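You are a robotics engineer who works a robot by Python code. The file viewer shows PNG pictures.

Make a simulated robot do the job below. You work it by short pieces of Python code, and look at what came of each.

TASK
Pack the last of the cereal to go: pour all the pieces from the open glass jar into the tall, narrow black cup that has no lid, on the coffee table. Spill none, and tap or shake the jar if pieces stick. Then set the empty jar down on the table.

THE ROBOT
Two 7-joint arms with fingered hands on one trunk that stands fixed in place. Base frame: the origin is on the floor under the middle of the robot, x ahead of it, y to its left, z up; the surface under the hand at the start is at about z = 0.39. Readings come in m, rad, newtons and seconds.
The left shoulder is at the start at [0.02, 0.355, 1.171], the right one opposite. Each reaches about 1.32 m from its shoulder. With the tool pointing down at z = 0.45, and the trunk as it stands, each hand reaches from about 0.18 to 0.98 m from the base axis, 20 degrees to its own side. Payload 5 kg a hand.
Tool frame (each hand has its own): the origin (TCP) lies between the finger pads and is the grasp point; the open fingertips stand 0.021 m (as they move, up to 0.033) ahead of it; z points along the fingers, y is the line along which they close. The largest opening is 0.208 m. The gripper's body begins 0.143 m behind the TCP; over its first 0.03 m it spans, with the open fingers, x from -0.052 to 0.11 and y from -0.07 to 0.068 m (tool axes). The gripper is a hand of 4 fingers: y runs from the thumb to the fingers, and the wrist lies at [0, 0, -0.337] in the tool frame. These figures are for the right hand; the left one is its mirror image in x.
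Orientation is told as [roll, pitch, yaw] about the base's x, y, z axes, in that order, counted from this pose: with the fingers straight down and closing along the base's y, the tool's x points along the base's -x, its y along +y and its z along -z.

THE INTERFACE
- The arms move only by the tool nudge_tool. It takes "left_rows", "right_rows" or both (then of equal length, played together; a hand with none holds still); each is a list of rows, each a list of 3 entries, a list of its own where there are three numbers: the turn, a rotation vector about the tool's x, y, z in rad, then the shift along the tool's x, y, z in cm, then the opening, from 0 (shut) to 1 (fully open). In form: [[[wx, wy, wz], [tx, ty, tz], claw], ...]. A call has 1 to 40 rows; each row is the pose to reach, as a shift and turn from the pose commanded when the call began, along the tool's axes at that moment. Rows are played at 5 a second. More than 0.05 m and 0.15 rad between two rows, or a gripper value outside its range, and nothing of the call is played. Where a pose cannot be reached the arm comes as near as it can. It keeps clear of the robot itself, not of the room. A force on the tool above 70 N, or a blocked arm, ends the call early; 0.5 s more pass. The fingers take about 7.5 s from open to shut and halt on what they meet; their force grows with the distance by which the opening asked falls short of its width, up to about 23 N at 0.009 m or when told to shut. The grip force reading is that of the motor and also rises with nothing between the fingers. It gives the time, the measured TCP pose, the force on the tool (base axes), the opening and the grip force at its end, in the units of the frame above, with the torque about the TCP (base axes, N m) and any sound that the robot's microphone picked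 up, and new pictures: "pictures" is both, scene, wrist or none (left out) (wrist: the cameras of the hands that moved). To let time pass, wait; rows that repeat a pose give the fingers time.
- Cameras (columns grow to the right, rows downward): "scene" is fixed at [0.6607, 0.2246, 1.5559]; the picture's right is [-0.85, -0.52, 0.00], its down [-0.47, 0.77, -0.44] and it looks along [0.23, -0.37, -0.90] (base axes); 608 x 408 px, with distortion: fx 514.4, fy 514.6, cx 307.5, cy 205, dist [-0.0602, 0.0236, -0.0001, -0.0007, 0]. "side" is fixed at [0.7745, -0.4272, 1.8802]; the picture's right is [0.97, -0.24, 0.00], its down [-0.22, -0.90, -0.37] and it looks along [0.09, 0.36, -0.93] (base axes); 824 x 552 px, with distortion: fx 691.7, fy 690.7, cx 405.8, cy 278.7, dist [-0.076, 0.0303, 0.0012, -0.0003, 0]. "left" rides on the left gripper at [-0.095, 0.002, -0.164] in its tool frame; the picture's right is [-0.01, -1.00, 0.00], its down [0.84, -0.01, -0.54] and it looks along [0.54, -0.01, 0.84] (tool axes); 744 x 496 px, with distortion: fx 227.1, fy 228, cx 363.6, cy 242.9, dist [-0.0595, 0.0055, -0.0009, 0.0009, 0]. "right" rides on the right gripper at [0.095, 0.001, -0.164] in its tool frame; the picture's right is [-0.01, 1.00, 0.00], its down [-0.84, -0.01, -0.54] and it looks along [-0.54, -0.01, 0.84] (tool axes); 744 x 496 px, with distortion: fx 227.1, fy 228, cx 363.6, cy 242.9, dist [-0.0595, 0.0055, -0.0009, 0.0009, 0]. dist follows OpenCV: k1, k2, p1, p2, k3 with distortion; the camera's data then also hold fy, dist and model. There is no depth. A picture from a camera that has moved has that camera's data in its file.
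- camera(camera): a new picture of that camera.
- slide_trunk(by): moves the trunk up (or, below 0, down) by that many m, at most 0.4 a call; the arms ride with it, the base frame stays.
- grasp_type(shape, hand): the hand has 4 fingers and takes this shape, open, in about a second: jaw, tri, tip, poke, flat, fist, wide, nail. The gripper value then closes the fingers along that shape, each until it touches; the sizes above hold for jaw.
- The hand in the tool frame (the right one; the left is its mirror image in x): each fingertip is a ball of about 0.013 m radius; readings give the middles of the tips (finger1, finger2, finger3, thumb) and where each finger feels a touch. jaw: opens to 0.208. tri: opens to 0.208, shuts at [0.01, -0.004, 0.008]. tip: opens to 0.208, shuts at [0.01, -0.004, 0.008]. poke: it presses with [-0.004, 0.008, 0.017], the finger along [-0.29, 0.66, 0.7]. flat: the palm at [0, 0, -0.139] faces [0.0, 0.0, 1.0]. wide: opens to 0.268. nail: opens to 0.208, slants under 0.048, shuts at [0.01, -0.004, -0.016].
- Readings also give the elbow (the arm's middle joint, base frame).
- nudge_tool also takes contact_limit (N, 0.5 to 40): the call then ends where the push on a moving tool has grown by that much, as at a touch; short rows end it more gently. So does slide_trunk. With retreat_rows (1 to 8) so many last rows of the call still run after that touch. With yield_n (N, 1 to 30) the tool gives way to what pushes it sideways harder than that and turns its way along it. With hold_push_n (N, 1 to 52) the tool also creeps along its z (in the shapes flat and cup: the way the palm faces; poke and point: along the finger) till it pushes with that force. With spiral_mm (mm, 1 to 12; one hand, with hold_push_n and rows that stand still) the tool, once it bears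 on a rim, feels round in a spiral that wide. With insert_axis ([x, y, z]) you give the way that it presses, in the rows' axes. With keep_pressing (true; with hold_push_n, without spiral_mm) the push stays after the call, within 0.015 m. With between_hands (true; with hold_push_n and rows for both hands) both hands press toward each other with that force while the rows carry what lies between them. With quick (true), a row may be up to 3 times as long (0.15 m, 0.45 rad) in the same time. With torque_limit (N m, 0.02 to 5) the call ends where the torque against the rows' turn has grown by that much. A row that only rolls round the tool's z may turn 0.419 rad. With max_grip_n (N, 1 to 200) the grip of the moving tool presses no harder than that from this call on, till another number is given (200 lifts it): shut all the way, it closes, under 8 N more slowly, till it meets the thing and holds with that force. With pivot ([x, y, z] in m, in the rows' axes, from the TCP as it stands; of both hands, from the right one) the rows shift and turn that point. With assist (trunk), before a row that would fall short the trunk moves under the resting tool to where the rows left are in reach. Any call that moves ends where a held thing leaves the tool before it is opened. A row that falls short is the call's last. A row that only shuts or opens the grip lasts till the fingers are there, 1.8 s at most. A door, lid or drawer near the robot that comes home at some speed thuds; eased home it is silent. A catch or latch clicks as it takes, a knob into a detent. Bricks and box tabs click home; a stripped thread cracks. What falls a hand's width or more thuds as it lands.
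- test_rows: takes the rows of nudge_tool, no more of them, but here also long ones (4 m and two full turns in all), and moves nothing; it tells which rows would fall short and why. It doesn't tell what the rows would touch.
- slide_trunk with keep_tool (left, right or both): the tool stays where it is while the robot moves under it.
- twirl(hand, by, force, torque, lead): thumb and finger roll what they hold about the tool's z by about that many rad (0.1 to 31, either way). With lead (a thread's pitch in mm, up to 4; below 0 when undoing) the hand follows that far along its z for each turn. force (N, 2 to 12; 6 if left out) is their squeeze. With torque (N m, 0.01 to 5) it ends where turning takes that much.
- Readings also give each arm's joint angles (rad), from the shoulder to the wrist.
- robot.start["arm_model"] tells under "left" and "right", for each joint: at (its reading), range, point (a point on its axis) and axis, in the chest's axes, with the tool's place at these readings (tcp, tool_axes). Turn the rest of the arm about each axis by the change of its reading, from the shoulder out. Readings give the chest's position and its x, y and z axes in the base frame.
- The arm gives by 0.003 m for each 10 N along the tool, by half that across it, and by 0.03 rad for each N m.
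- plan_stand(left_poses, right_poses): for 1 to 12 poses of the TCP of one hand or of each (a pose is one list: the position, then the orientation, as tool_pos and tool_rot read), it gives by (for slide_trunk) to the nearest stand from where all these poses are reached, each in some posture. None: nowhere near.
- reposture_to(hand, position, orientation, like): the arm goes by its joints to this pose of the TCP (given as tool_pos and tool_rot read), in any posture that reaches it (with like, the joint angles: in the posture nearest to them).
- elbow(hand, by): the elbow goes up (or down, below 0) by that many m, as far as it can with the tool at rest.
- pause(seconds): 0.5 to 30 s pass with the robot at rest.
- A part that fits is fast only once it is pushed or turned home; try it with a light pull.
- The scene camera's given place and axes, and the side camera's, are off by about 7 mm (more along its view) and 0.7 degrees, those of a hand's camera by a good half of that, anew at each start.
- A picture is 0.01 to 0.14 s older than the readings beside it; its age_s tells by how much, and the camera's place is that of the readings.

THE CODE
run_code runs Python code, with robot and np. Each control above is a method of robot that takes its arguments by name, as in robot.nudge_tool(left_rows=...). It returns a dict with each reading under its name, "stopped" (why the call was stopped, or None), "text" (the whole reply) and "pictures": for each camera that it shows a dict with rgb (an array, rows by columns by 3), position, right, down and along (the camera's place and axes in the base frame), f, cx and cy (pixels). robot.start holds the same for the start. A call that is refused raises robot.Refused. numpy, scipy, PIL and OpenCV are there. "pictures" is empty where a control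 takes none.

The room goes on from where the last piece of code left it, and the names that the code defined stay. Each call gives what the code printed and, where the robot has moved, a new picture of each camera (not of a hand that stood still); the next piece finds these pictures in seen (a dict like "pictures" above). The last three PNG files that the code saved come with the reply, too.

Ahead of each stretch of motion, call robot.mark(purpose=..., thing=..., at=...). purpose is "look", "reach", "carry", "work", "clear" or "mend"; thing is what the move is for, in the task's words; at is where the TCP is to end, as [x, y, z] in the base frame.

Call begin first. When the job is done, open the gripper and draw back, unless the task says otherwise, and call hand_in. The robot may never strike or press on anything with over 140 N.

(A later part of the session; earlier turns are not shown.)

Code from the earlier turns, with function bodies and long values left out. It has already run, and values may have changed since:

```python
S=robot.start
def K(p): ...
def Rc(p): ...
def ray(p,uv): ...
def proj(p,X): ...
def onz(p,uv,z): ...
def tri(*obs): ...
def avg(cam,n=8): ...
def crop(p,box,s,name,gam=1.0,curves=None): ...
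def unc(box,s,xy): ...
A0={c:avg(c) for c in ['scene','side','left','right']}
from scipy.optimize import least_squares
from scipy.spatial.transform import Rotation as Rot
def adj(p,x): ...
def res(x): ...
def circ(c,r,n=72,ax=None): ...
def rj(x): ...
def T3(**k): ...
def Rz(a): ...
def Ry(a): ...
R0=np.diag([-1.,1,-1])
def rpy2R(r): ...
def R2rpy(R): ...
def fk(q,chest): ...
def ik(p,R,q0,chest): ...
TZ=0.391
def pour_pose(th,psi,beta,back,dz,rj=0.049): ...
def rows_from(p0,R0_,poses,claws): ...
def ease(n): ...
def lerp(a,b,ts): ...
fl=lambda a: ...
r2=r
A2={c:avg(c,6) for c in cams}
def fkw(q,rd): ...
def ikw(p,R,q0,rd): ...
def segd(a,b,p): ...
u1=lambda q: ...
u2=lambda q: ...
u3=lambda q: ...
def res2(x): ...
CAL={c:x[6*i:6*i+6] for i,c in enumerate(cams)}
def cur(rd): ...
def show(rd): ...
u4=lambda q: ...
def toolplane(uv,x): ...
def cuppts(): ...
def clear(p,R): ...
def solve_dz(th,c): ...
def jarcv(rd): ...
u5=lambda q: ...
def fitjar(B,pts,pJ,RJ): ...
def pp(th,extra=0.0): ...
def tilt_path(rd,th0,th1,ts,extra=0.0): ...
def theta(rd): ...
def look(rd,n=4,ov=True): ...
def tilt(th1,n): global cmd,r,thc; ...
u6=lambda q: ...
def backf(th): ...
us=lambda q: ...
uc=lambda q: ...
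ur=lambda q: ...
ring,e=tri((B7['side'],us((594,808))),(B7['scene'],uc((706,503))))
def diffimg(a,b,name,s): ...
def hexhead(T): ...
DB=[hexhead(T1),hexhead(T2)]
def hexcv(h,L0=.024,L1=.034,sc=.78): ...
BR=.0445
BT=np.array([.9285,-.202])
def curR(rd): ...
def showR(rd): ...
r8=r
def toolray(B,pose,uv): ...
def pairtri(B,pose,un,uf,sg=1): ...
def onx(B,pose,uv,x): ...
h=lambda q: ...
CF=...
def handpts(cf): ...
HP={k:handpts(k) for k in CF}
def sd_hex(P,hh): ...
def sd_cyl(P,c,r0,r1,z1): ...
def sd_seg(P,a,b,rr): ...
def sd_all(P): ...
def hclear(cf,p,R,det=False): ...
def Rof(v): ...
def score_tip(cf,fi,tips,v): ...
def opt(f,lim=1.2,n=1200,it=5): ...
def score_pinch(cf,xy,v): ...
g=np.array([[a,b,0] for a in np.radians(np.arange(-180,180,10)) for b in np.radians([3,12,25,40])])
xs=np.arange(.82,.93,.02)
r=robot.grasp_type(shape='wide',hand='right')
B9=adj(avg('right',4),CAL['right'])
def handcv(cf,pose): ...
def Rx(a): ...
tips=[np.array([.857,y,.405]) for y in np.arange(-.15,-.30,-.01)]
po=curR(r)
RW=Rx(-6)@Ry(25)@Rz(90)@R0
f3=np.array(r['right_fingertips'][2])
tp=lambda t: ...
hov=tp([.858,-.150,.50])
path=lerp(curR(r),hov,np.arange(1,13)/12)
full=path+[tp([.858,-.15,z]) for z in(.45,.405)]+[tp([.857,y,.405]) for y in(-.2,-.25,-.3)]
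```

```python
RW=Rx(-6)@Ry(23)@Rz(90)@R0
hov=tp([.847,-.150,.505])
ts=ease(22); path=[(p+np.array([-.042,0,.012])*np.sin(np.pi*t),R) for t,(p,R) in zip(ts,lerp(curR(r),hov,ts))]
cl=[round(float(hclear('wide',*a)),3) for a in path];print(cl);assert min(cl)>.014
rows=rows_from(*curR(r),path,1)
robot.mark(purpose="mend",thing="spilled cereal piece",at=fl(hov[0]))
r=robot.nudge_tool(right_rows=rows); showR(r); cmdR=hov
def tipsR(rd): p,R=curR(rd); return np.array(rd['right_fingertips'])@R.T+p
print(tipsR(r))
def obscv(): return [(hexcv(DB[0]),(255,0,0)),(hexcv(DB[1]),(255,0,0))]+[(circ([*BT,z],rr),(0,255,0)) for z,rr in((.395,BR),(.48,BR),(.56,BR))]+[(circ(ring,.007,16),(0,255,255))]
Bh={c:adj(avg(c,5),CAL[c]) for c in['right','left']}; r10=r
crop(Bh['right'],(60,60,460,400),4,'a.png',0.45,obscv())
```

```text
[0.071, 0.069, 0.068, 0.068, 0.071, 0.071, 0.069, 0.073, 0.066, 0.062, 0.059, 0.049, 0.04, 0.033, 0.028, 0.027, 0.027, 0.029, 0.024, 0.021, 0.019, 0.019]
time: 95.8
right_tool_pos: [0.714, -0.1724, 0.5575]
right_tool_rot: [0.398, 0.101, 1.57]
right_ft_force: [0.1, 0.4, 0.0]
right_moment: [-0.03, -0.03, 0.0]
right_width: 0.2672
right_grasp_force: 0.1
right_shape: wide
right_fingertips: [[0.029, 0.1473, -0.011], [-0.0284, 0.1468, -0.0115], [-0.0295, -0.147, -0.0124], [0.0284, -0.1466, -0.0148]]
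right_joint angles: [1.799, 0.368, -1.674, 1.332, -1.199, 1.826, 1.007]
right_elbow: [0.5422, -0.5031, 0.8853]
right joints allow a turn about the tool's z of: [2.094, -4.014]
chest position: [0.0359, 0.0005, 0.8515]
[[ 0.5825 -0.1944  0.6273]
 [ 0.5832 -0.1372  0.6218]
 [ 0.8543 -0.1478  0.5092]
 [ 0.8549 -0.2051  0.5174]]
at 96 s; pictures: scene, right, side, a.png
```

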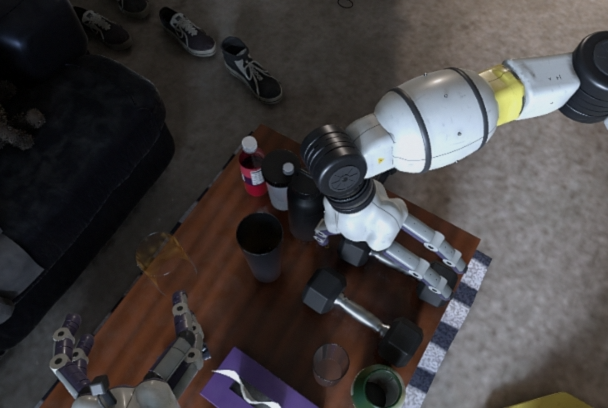

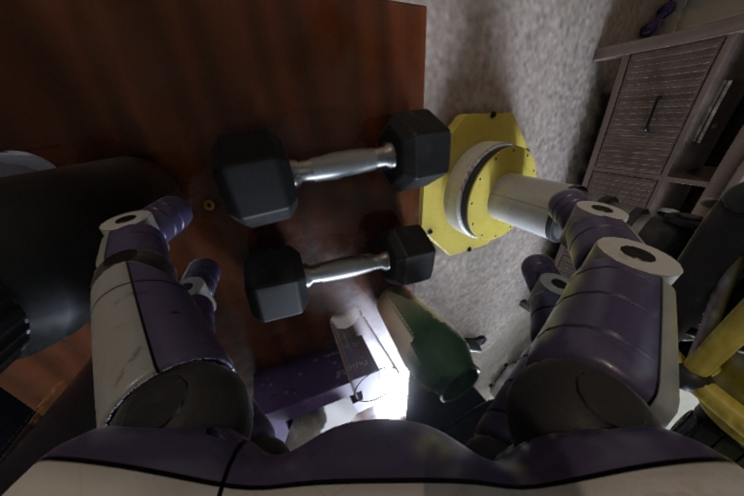

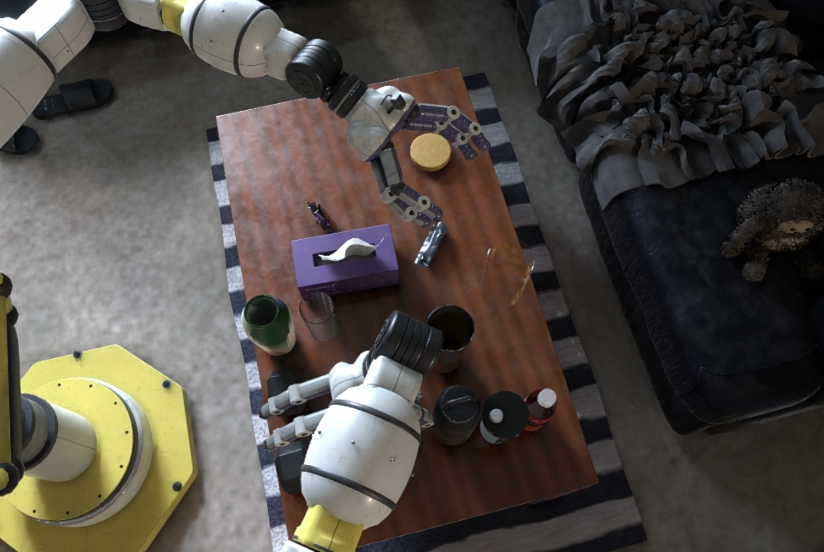

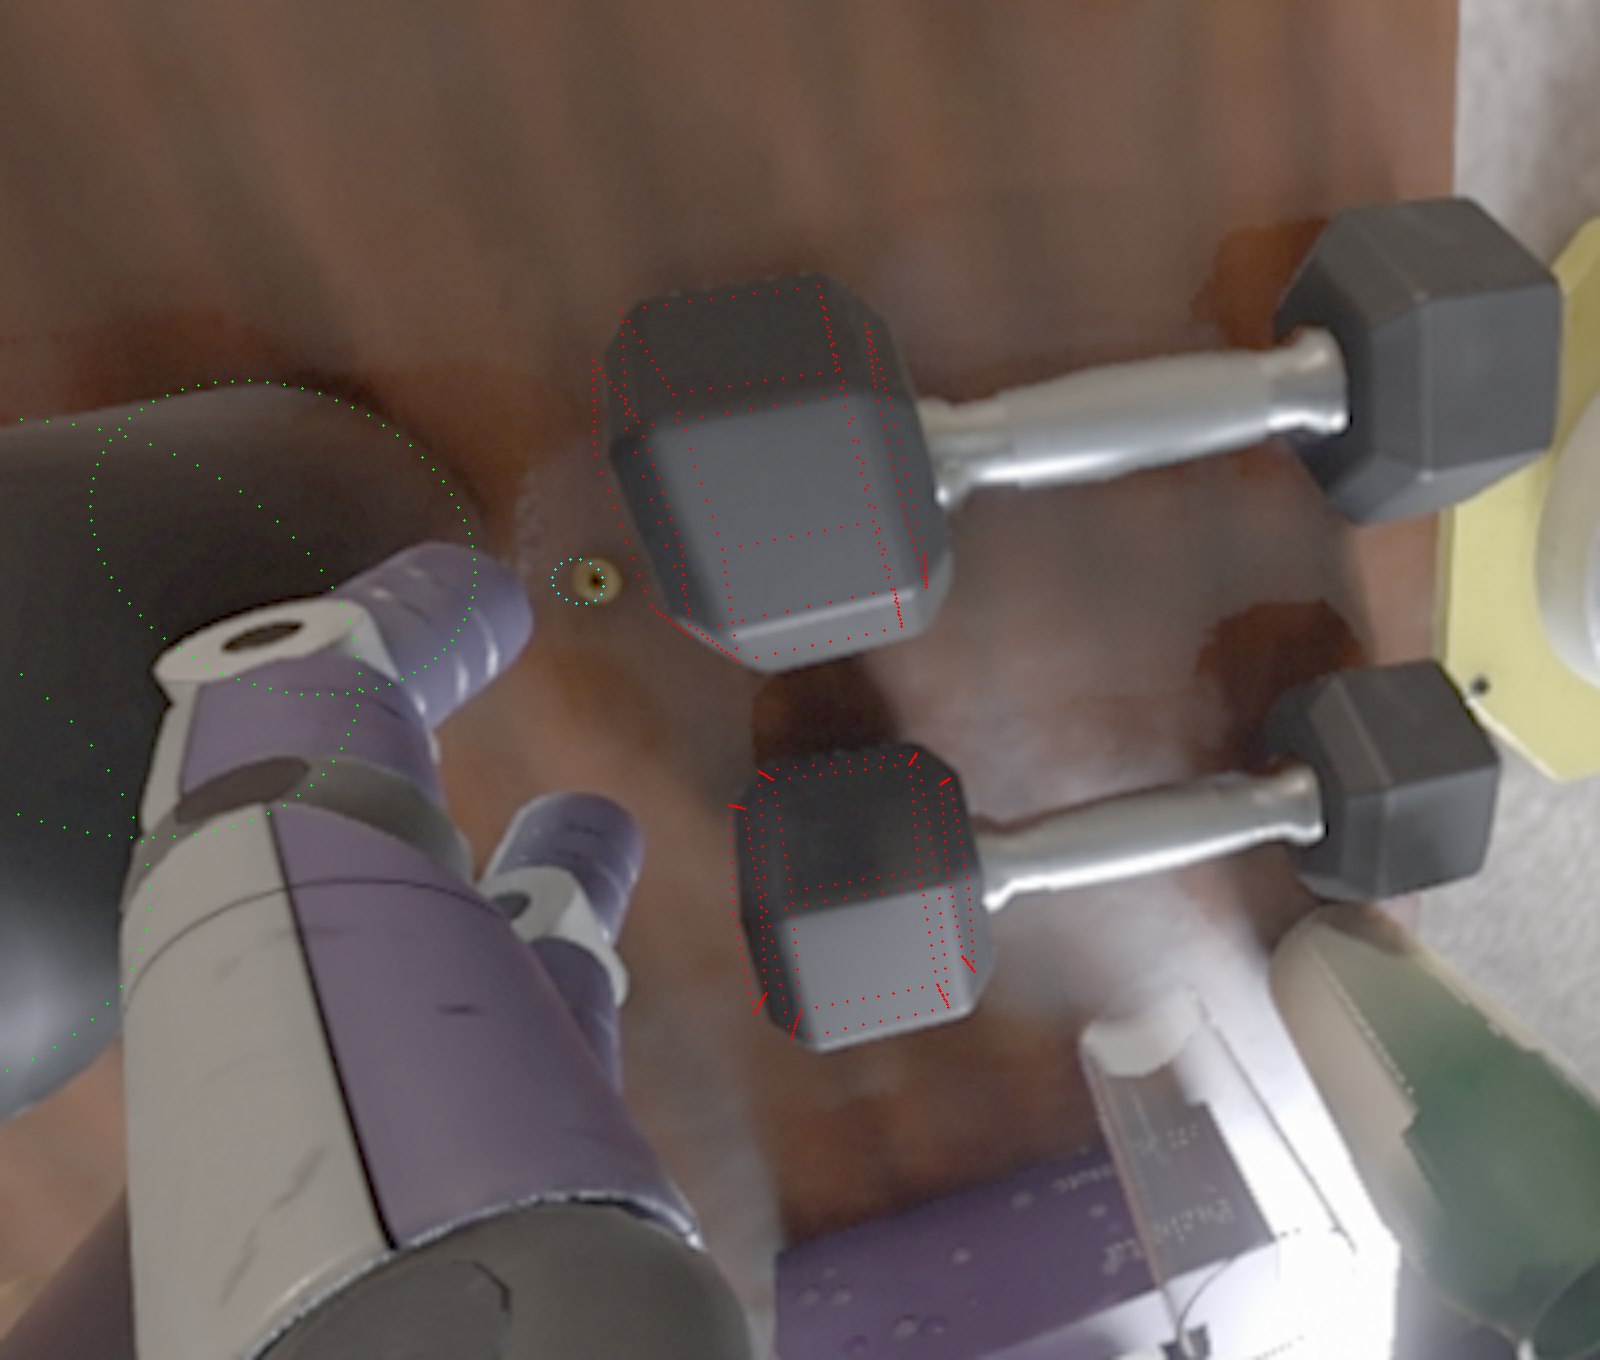

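```python
u10=lambda q:unc((60,60),4,q)
# mean camera-in-tool pose from raw pictures
raw=[(A0['right'],S),(A2['right'],r2),(robot.camera(camera='right')['pictures']['right'],r)]
cp=np.mean([curR(rd)[1].T@(a['position']-curR(rd)[0]) for a,rd in raw],0)
CR=Rot.from_matrix([Rc(a)@curR(rd)[1] for a,rd in raw]).mean().as_matrix()
camT=dict(A0['right']);camT.update(position=cp,right=CR[0],down=CR[1],along=CR[2]);print(cp)
E=[(r8['right_fingertips'][3],[h(q) for q in[(699,420),(690,393),(668,384),(690,447),(665,457)]]),(r8['right_fingertips'][0],[h(q) for q in[(779,420),(790,392),(812,382),(790,446),(815,456)]]),
(r8['right_fingertips'][2],[h(q) for q in[(709,548),(700,526),(700,570),(680,580)]]),(r8['right_fingertips'][1],[h(q) for q in[(774,548),(783,526),(783,570),(803,580)]]),
(r10['right_fingertips'][3],[u10(q) for q in[(440,542),(490,555),(525,585),(531,620),(510,660)]]),(r10['right_fingertips'][2],[u10(q) for q in[(575,792),(620,803),(642,840),(530,803)]])]
def f(x):
    c=adj(camT,x[:6]);out=[]
    for t,ps in E:
        for uv in ps:
            o,d=ray(c,uv);v=np.array(t)-o;out.append((np.linalg.norm(v-d*(v@d))-x[6])/.0006)
    return np.r_[out,(x[:3]-CAL['right'][:3])/.002,(x[3:6]-CAL['right'][3:])/.004]
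s=least_squares(f,np.r_[CAL['right'],.013],x_scale=.01);print(s.x,np.std(s.fun))
camT=adj(camT,s.x[:6]);RT=s.x[6]
def rcam(rd,n=3):
    a=avg('right',n);p,R=curR(rd);a.update(position=p+R@camT['position'],right=R@camT['right'],down=R@camT['down'],along=R@camT['along']);return a
Bq=rcam(r);print('ring',onz(Bq,u10((596,581)),.3935))
CF['wide']=[(.147,-.013),(.134,-.048),(.105,-.094)];HP['wide']=handpts('wide');f3=np.array([-.029,-.147,-.0124])
for ly in(23,25):
  R=Rx(-6)@Ry(ly)@Rz(90)@R0
  for x_ in(.854,.857,.860): print(ly,x_,hclear('wide',np.array([x_,-.16,.405])-R@f3,R,True))
```

```text
[ 0.0947  0.0004 -0.1637]
[-0.004  -0.0015  0.0022  0.0002  0.0042  0.0054  0.0128] 0.5755638435402747
ring [ 0.8608 -0.1779  0.3935]
23 0.854 {'db1': 0.0052, 'db2': 0.0304, 'db1n': 0.0387, 'h1': 0.031, 'bottle': 0.014, 'bottlecap': 0.0215}
23 0.857 {'db1': 0.0079, 'db2': 0.0322, 'db1n': 0.0387, 'h1': 0.034, 'bottle': 0.011, 'bottlecap': 0.0185}
23 0.86 {'db1': 0.0109, 'db2': 0.0341, 'db1n': 0.0387, 'h1': 0.0369, 'bottle': 0.0081, 'bottlecap': 0.0156}
25 0.854 {'db1': 0.0072, 'db2': 0.031, 'h1': 0.0317, 'bottle': 0.0127, 'bottlecap': 0.0202}
25 0.857 {'db1': 0.0102, 'db2': 0.0328, 'h1': 0.0346, 'bottle': 0.0097, 'bottlecap': 0.0172}
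25 0.86 {'db1': 0.0132, 'db2': 0.0347, 'h1': 0.0376, 'bottle': 0.0068, 'bottlecap': 0.0143}
at 96 s; pictures: none, as the robot has not moved
```

```python
t0_=tipsR(r)[2]
zs=[.50,.485,.465,.445,.428,.416,.410,.407,.405,.4035,.402,.4005]
path=[tp([np.interp(z,[.47,.509],[.859,t0_[0]]),np.interp(z,[.42,.509],[-.156,t0_[1]]),z]) for z in zs]
print(min(hclear('wide',*a) for a in path))
robot.mark(purpose="mend",thing="spilled cereal piece",at=fl(path[-3][0]))
r=robot.nudge_tool(right_rows=rows_from(*curR(r),path,1),contact_limit=2.5); showR(r); print(tipsR(r))
Bq=rcam(r);crop(Bq,(120,150,300,320),7,'a.png',0.45,[(circ(ring,.007,16),(0,255,255))])
```

```text
0.008150093173049017
time: 101.0
right_tool_pos: [0.7189, -0.1802, 0.4548]
right_tool_rot: [0.404, 0.104, 1.568]
right_ft_force: [0.0, -0.8, 0.7]
right_moment: [-0.01, -0.13, 0.03]
right_width: 0.2674
right_grasp_force: 0.1
right_shape: wide
right_fingertips: [[0.029, 0.1473, -0.011], [-0.0284, 0.1468, -0.0115], [-0.0291, -0.15, -0.0118], [0.0284, -0.1466, -0.0148]]
right_touch: [-, -, [-0.037, -0.1613, -0.0027], -]
right_joint angles: [1.702, 0.36, -1.733, 1.297, -1.271, 1.728, 0.956]
right_elbow: [0.546, -0.4993, 0.8342]
right joints allow a turn about the tool's z of: [2.094, -4.014]
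chest position: [0.0357, 0.0, 0.8511]
stopped in row 10 (right hand): the force on the tool changed by as much as was asked; the commanded pose now lies on the row's line, as far along as the tool got
[[ 0.5877 -0.2016  0.5255]
 [ 0.5885 -0.1445  0.5198]
 [ 0.8615 -0.1567  0.4039]
 [ 0.8594 -0.2134  0.414 ]]
at 101 s; pictures: scene, right, side, a.png
```

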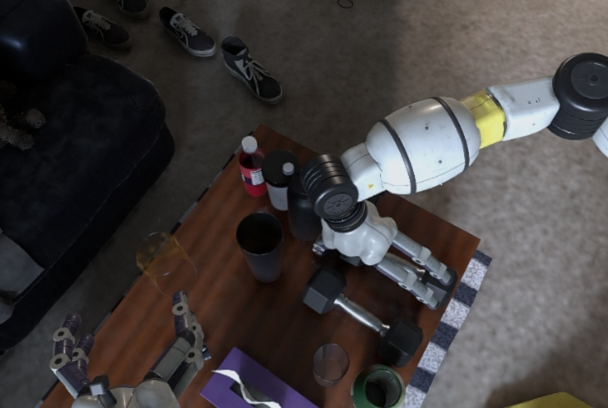

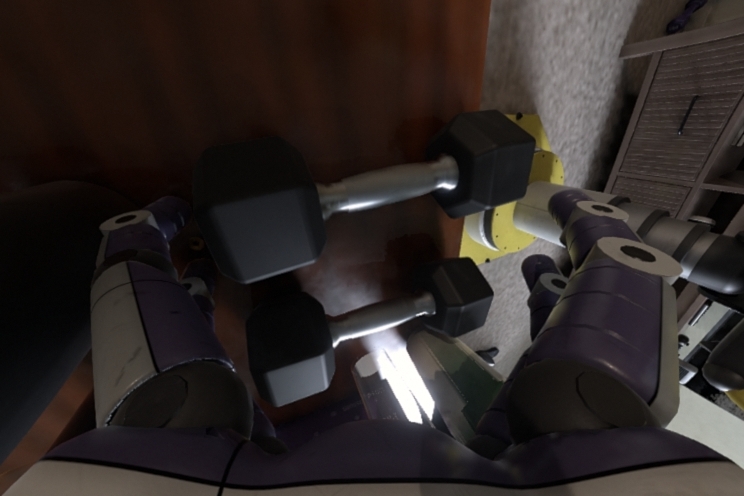

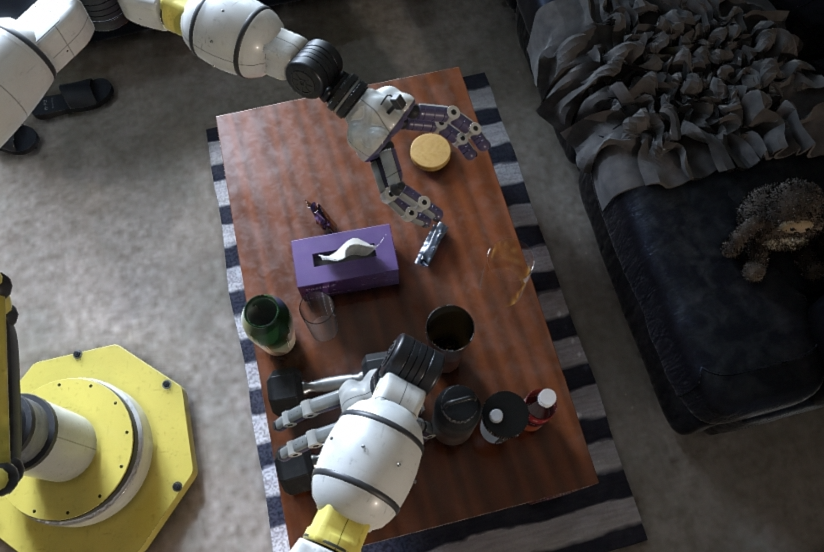

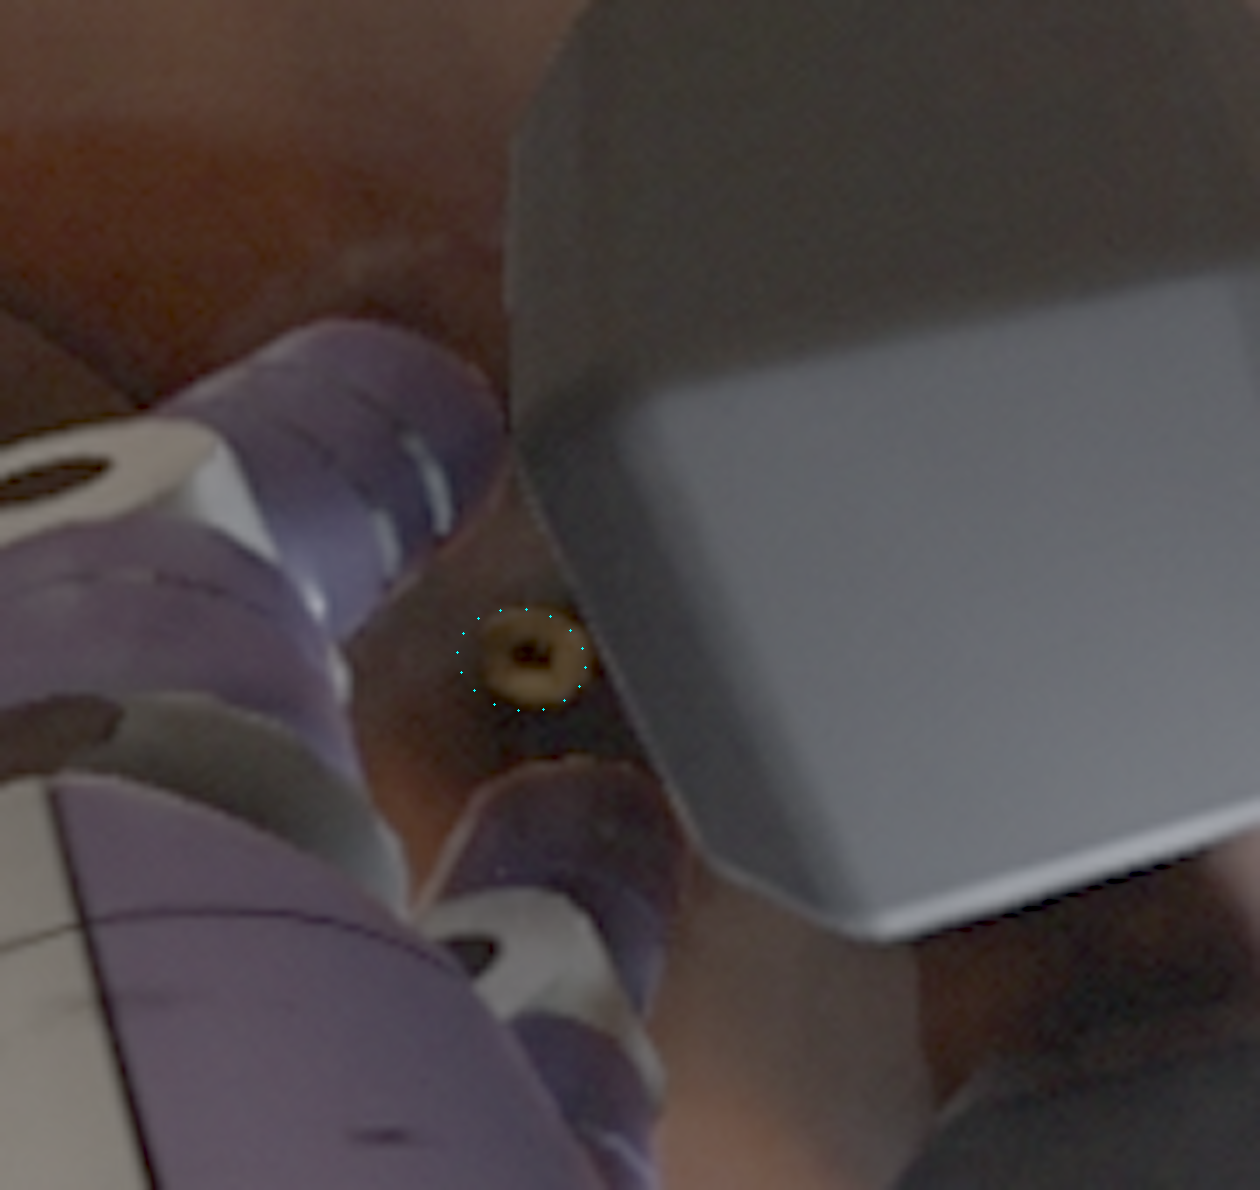

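```python
ring1=onz(Bq,unc((120,150),7,(535,657)),.3935);print(ring1)
def slide(d,n,lim=4.0):
    global r
    p,R=curR(r);d=np.array(d)
    robot.mark(purpose="mend",thing="spilled cereal piece",at=fl(p+d))
    r=robot.nudge_tool(right_rows=rows_from(p,R,[(p+d*[t,t,min(1,3*t)],R) for t in np.arange(1,n+1)/n],1),contact_limit=lim)
    print(r['stopped'],r['right_ft_force'],r.get('right_touch'),tipsR(r)[2])
slide([-0.0008,-.023,0.0003],7)
Bq=rcam(r);crop(Bq,(120,150,300,320),7,'a.png',0.45,[(circ(ring,.007,16),(0,255,255))])
```

```text
[ 0.8595 -0.1788  0.3935]
None [-0.1, 0.3, -0.1] None [ 0.8571 -0.1803  0.4038]
at 103 s; pictures: scene, right, side, a.png
```

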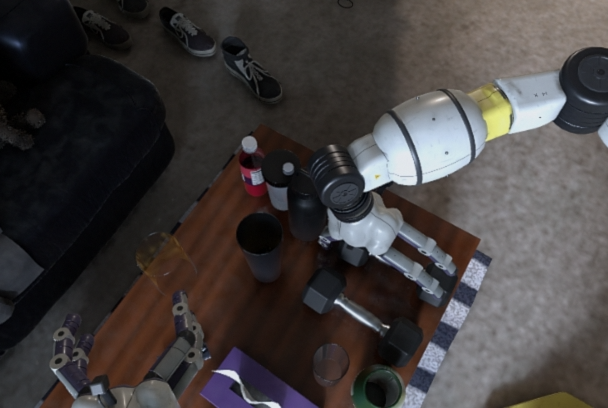

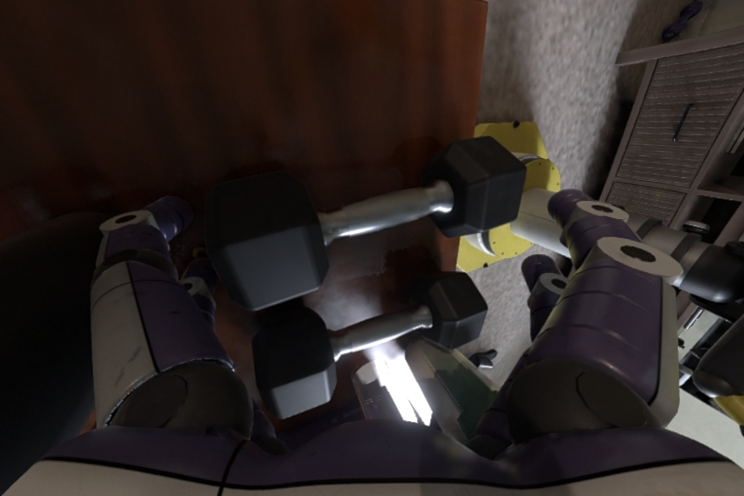

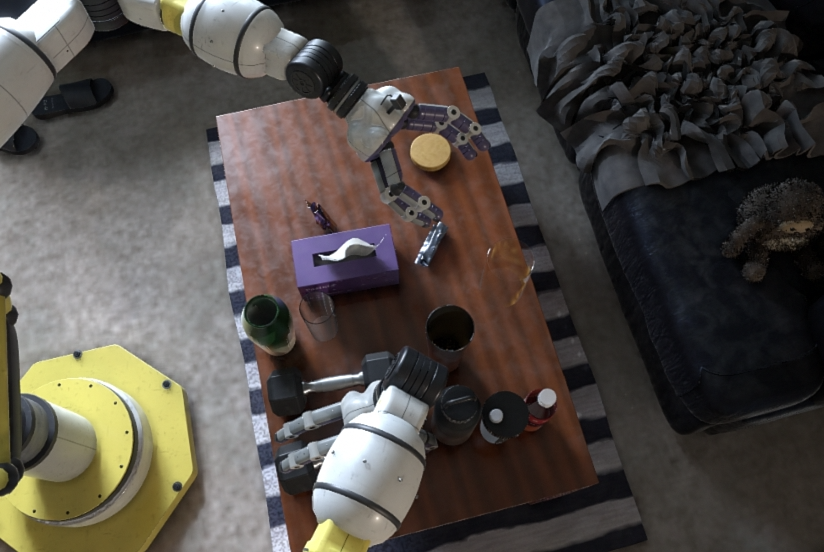

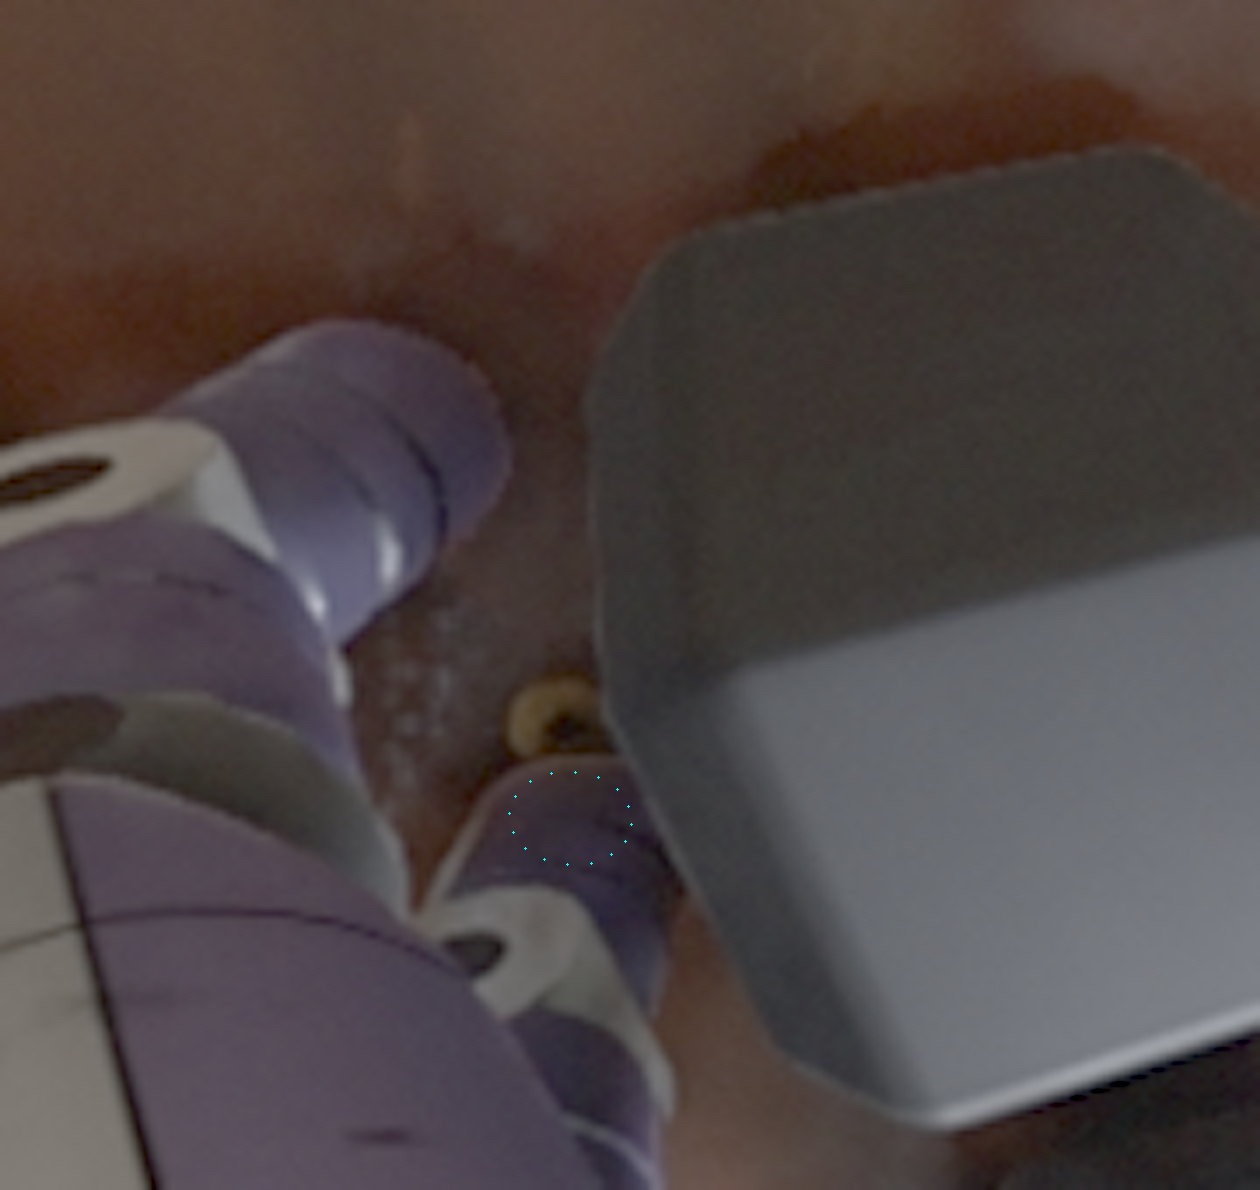

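```python
def rel(px):
    g=onz(Bq,unc((120,150),7,px),.3935);t=tipsR(r)[2];print('ring',g,'rel',g-t);return g,g-t
g,e=rel((564,727))
slide([np.clip(1.5*e[0],-.003,.002),-.022,0],5)
Bq=rcam(r);crop(Bq,(120,150,300,320),7,'a.png',0.45)
```

```text
ring [ 0.8574 -0.1916  0.3935] rel [ 0.0003 -0.0113 -0.0103]
None [0.4, 0.6, 0.3] None [ 0.8578 -0.2028  0.4044]
at 105 s; pictures: scene, right, side, a.png
```

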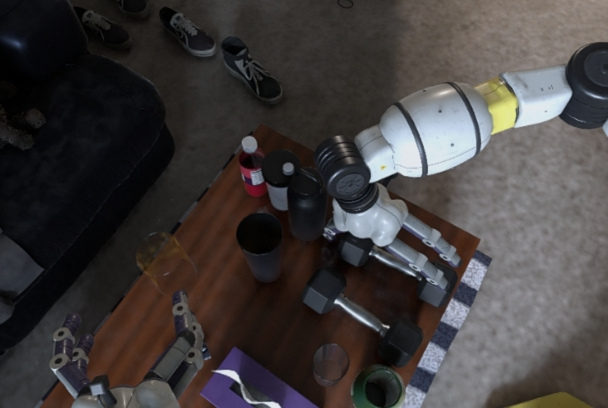

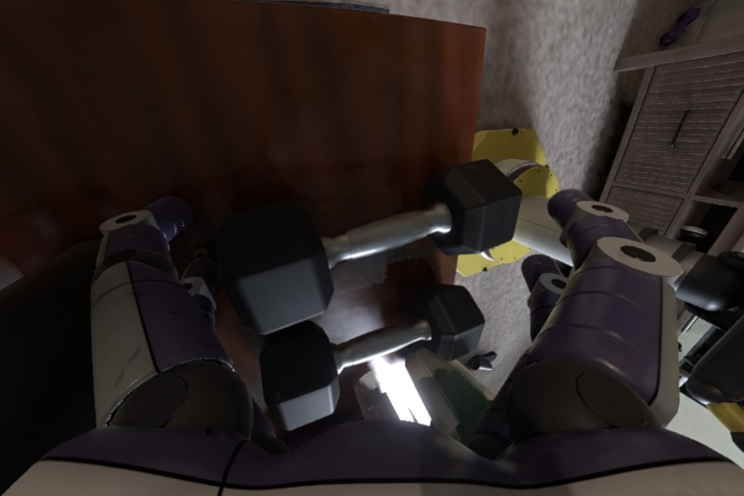

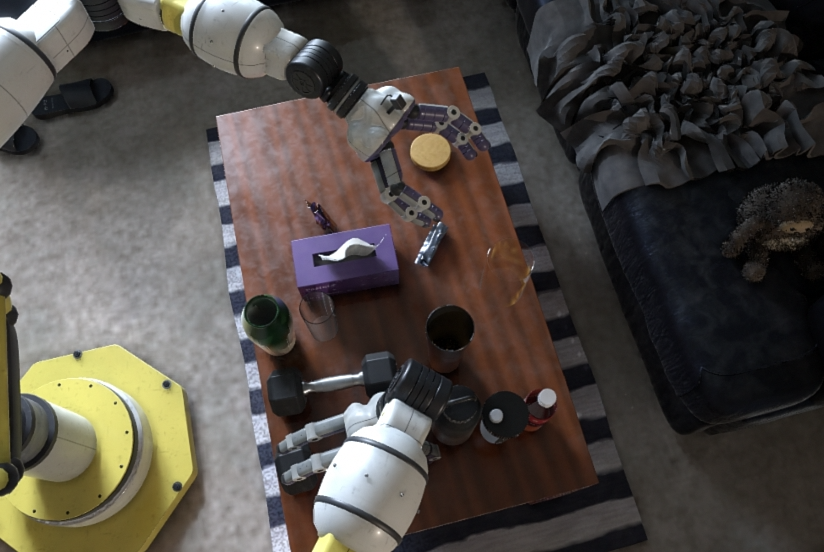

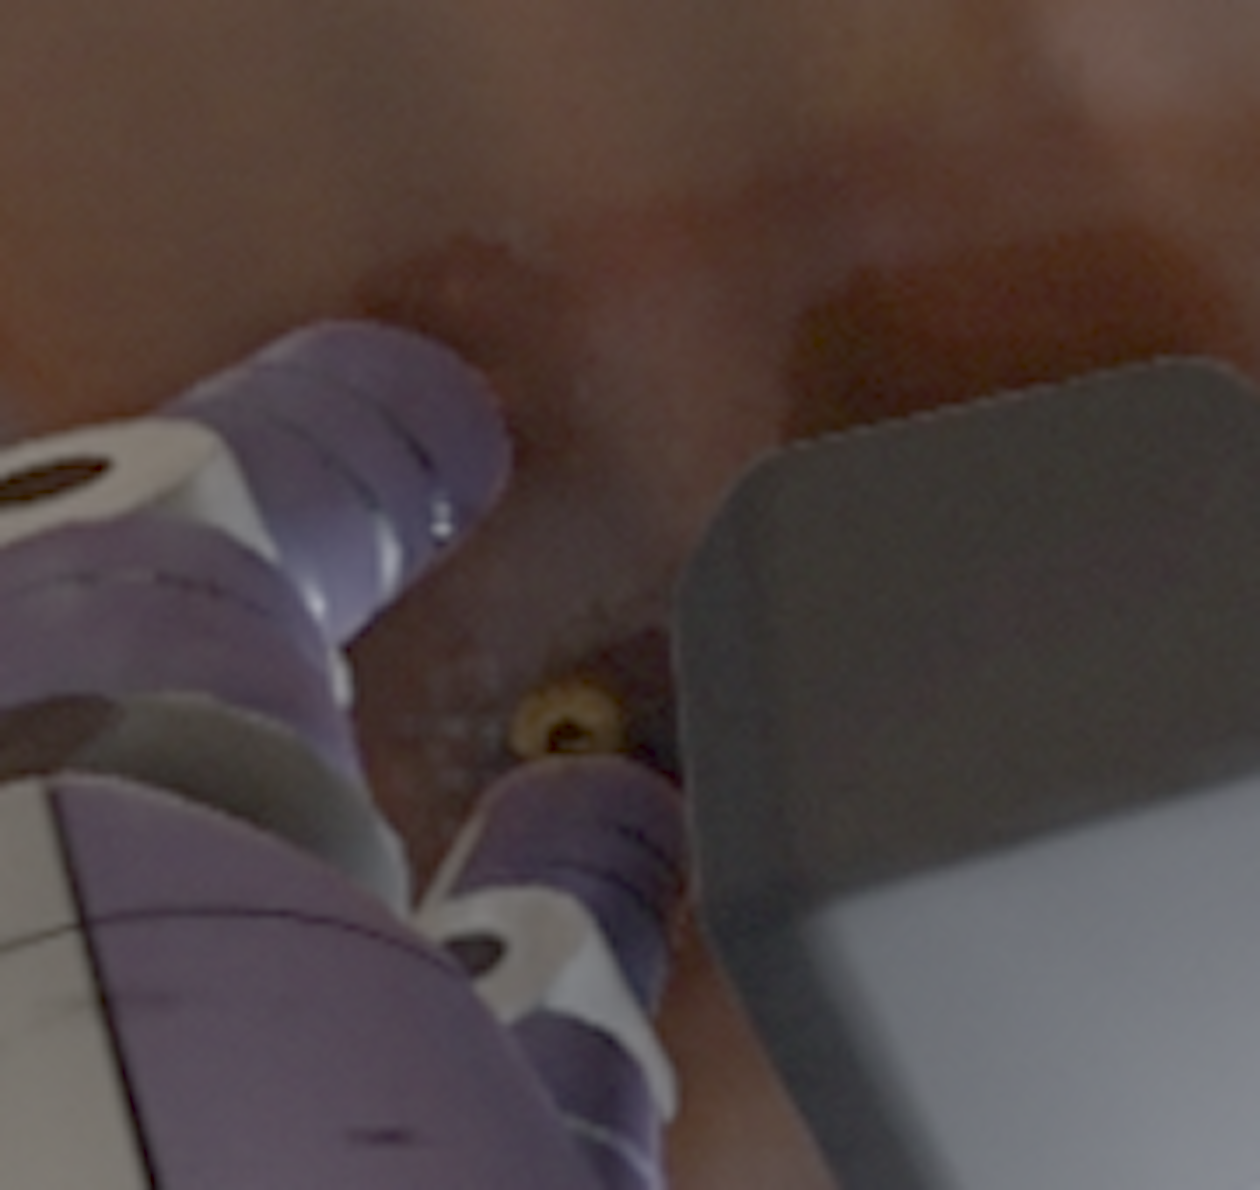

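```python
g,e=rel((568,730))
slide([np.clip(2*e[0],-.003,.002),-.04,-0.0002],8)
Bq=rcam(r);crop(Bq,(120,150,300,320),7,'a.png',0.45)
```

```text
ring [ 0.858  -0.2133  0.3935] rel [ 0.0002 -0.0106 -0.0109]
None [-0.5, 1.0, 0.4] None [ 0.8593 -0.2444  0.4045]
at 107 s; pictures: scene, right, side, a.png
```

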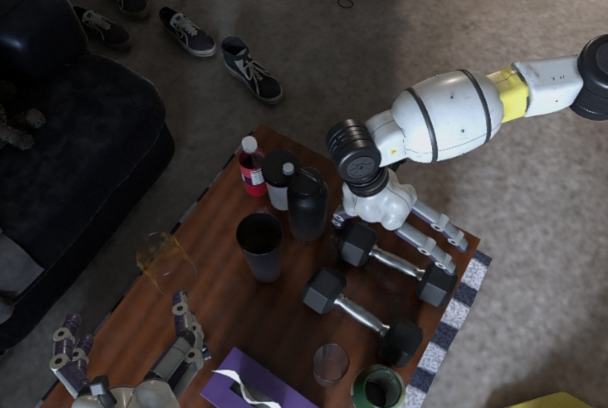

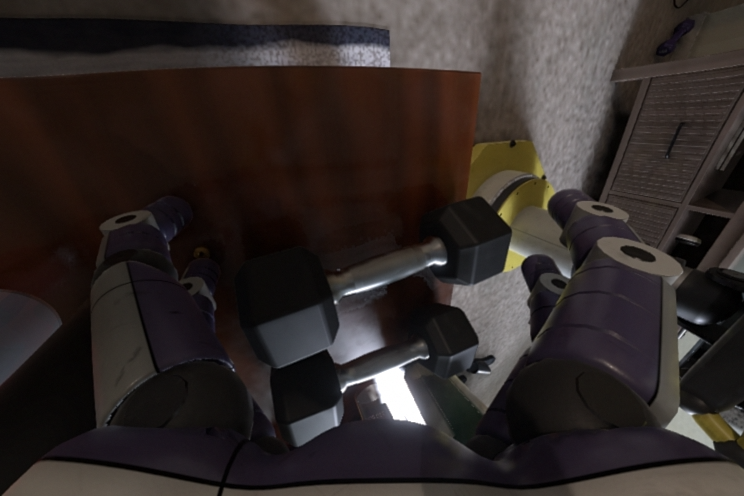

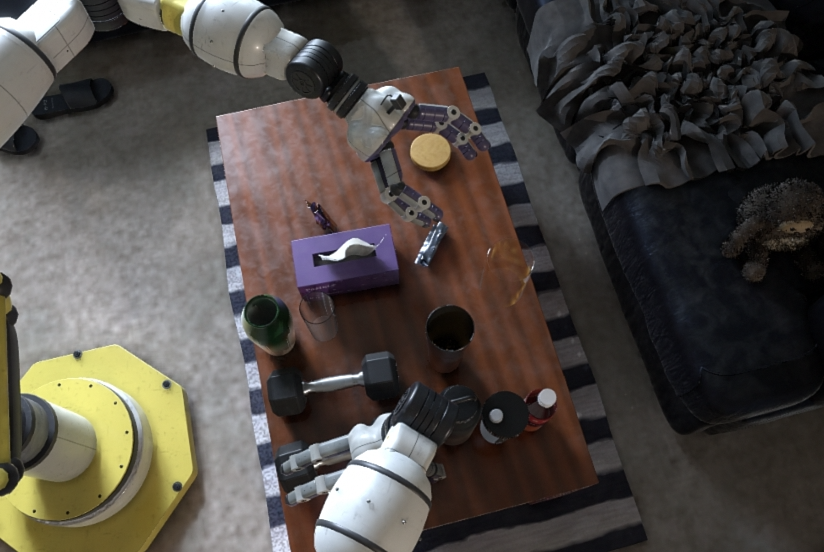

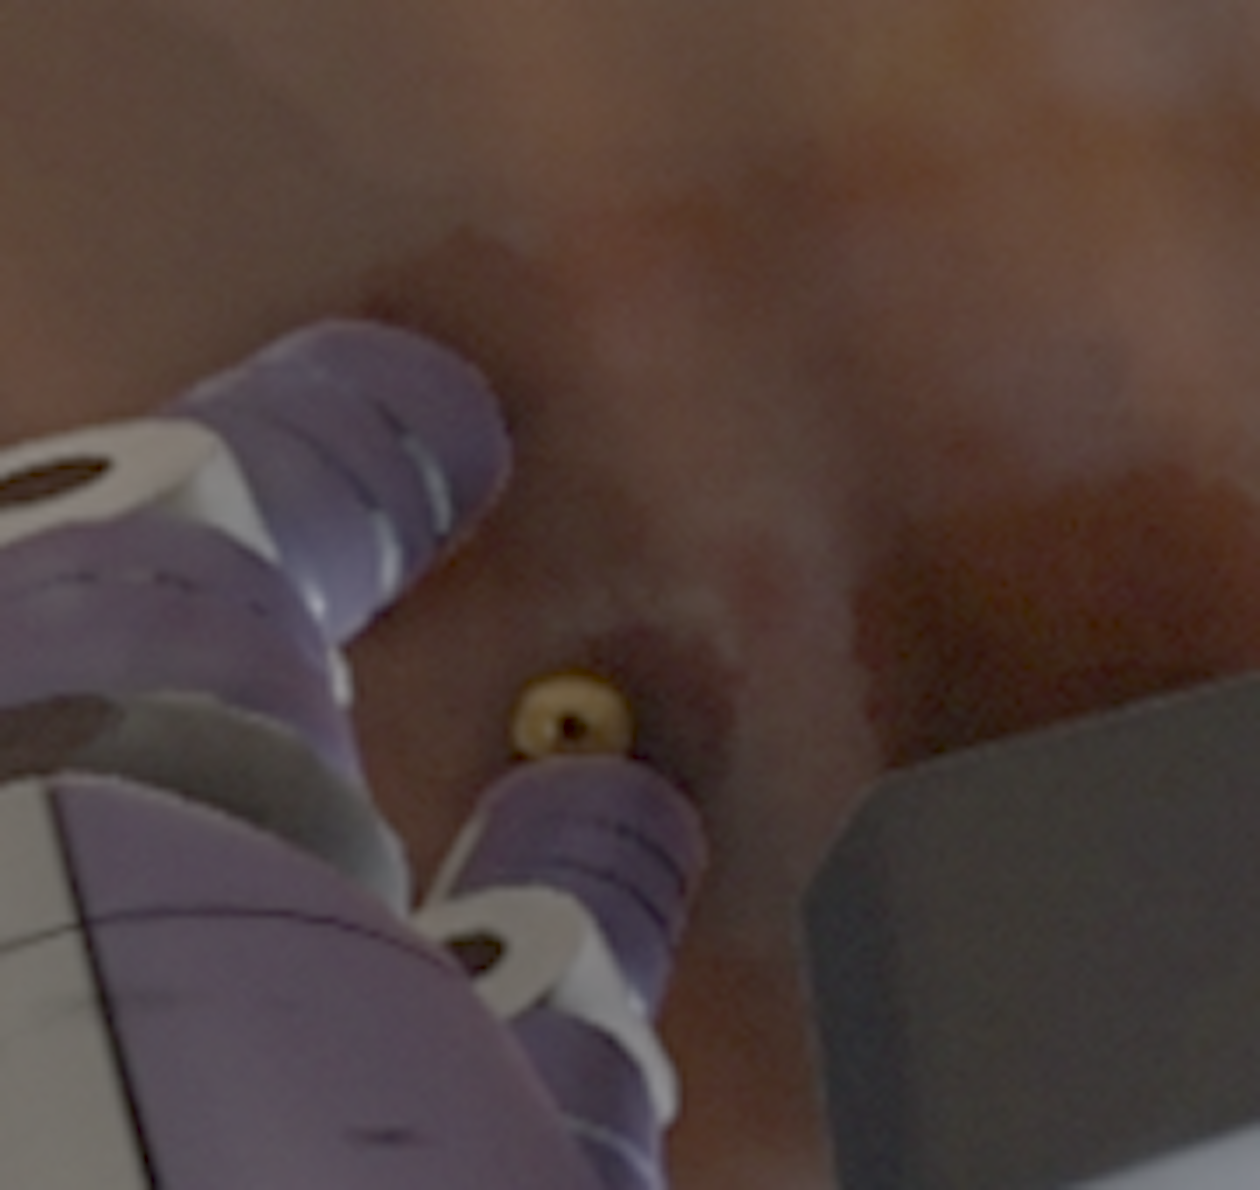

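```python
g,e=rel((573,724))
slide([-.004,-.06,-0.0002],12)
Bq=rcam(r);crop(Bq,(120,150,300,320),7,'a.png',0.45)
```

```text
ring [ 0.8587 -0.2555  0.3935] rel [-0.0006 -0.0112 -0.011 ]
None [0.1, -0.1, -0.2] None [ 0.854  -0.3027  0.4029]
at 111 s; pictures: scene, right, side, a.png
```

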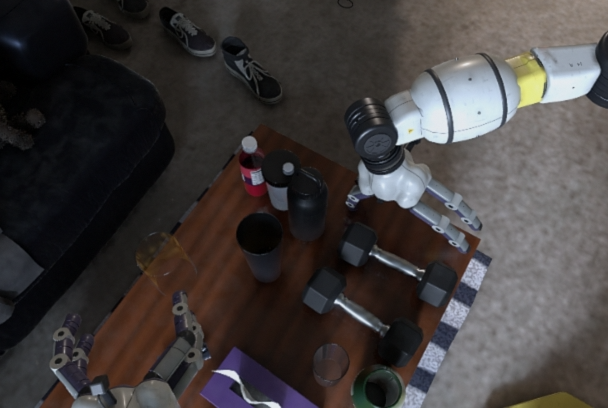

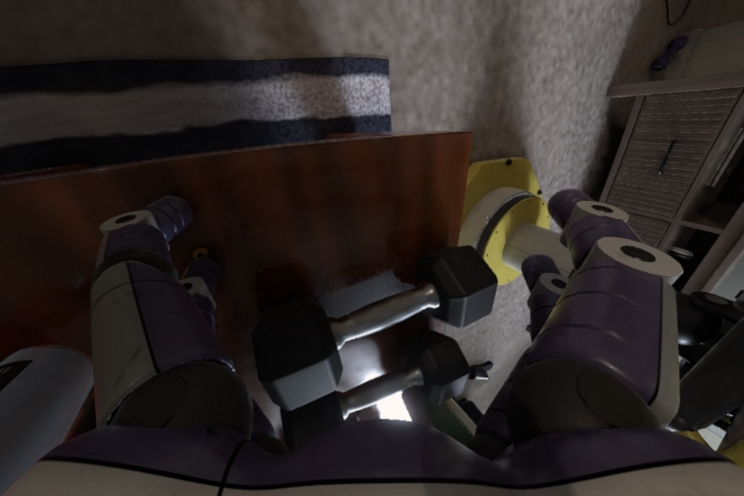

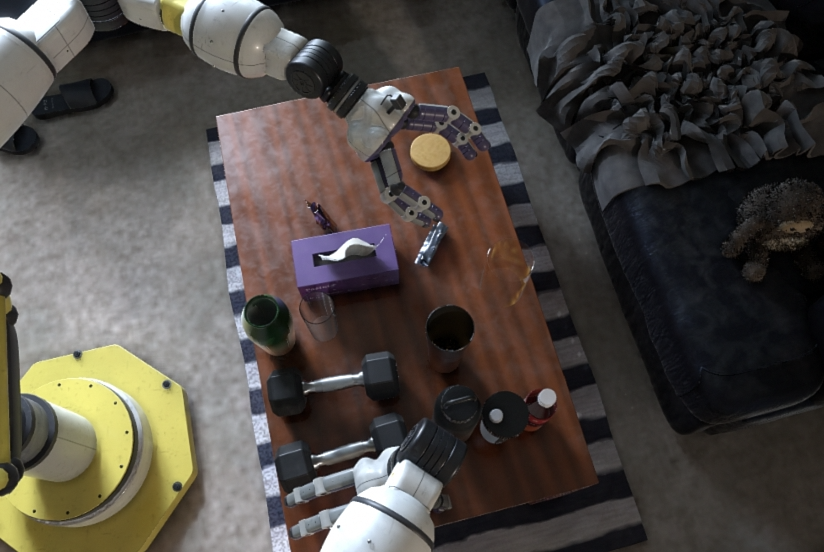

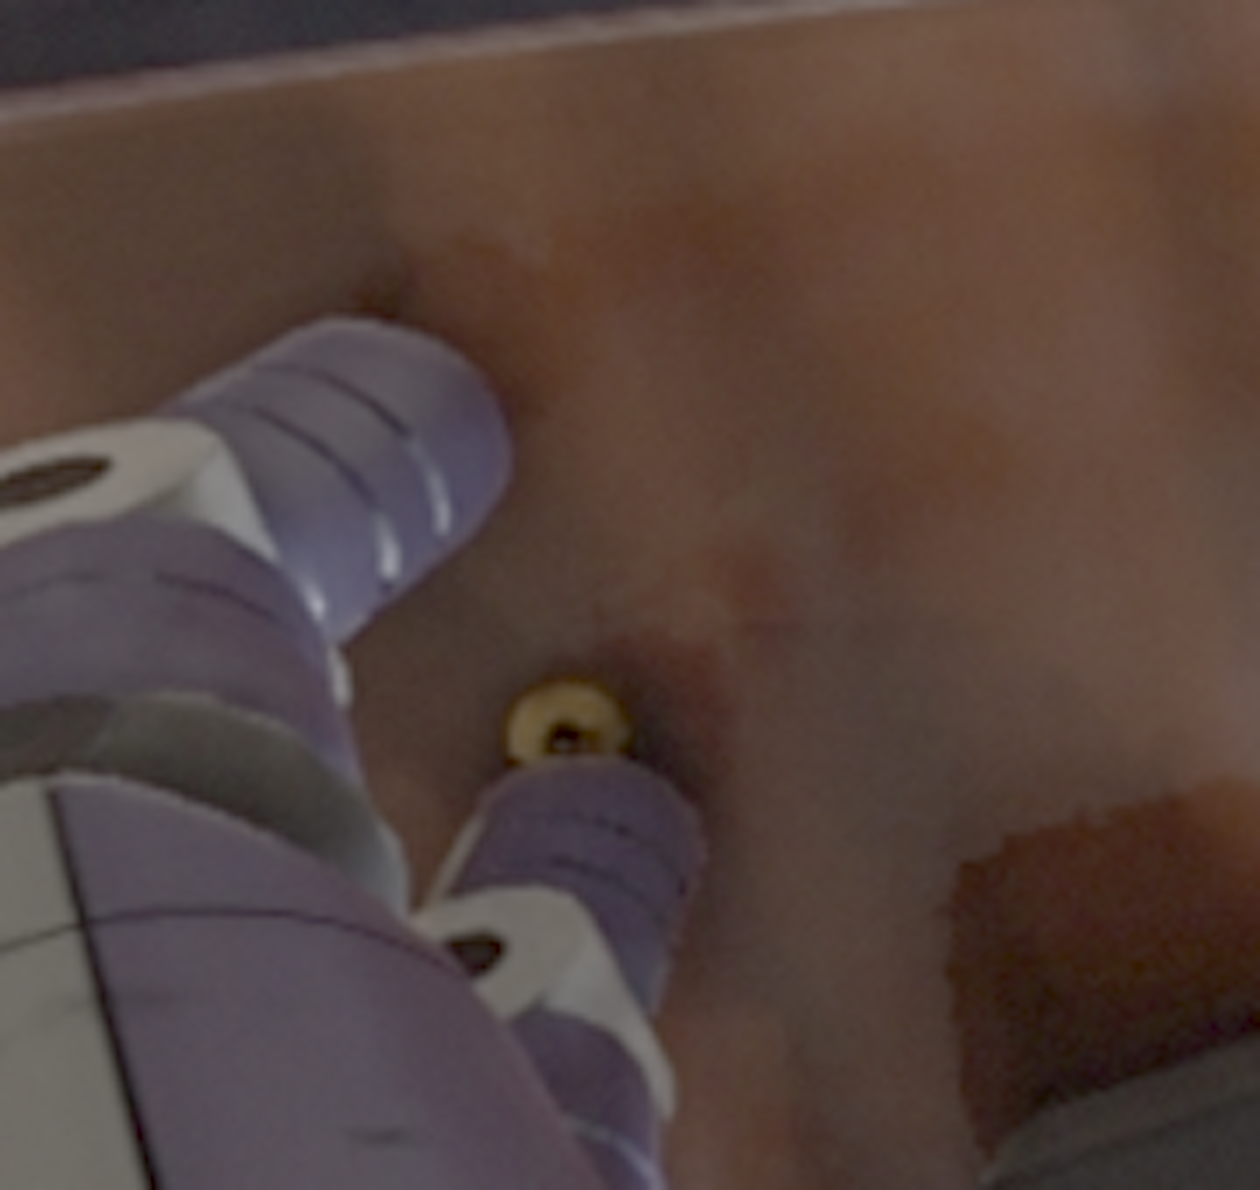

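```python
ring2,e=rel((567,731))
RN=Rx(-2)@Rz(90)@R0; cN=np.array([-.029,0,-.016])
tn=lambda t:(np.array(t)-RN@cN,RN)
hovN=tn([ring2[0],ring2[1],TZ+.013+.02])
p,R=curR(r); upP=(p+[0,.002,.03],R)
chk=lerp(upP,hovN,np.arange(0,11)/10)
cl=[min(hclear(c,*a) for c in('open','j133','nail')) for a in chk];zl=[min((HP[c][:,:3]@a[1].T+a[0])[:,2].min() for c in('open','j89','j25'))-.013-TZ for a in chk];print(np.round(cl,3),np.round(zl,3))
```

```text
ring [ 0.8539 -0.3137  0.3935] rel [-0.0002 -0.0111 -0.0094]
[0.029 0.029 0.03  0.032 0.037 0.042 0.041 0.04  0.039 0.038 0.037] [ 0.024  0.021  0.018  0.015  0.012  0.009  0.006  0.004  0.001 -0.001
 -0.004]
at 111 s; pictures: none, as the robot has not moved
```

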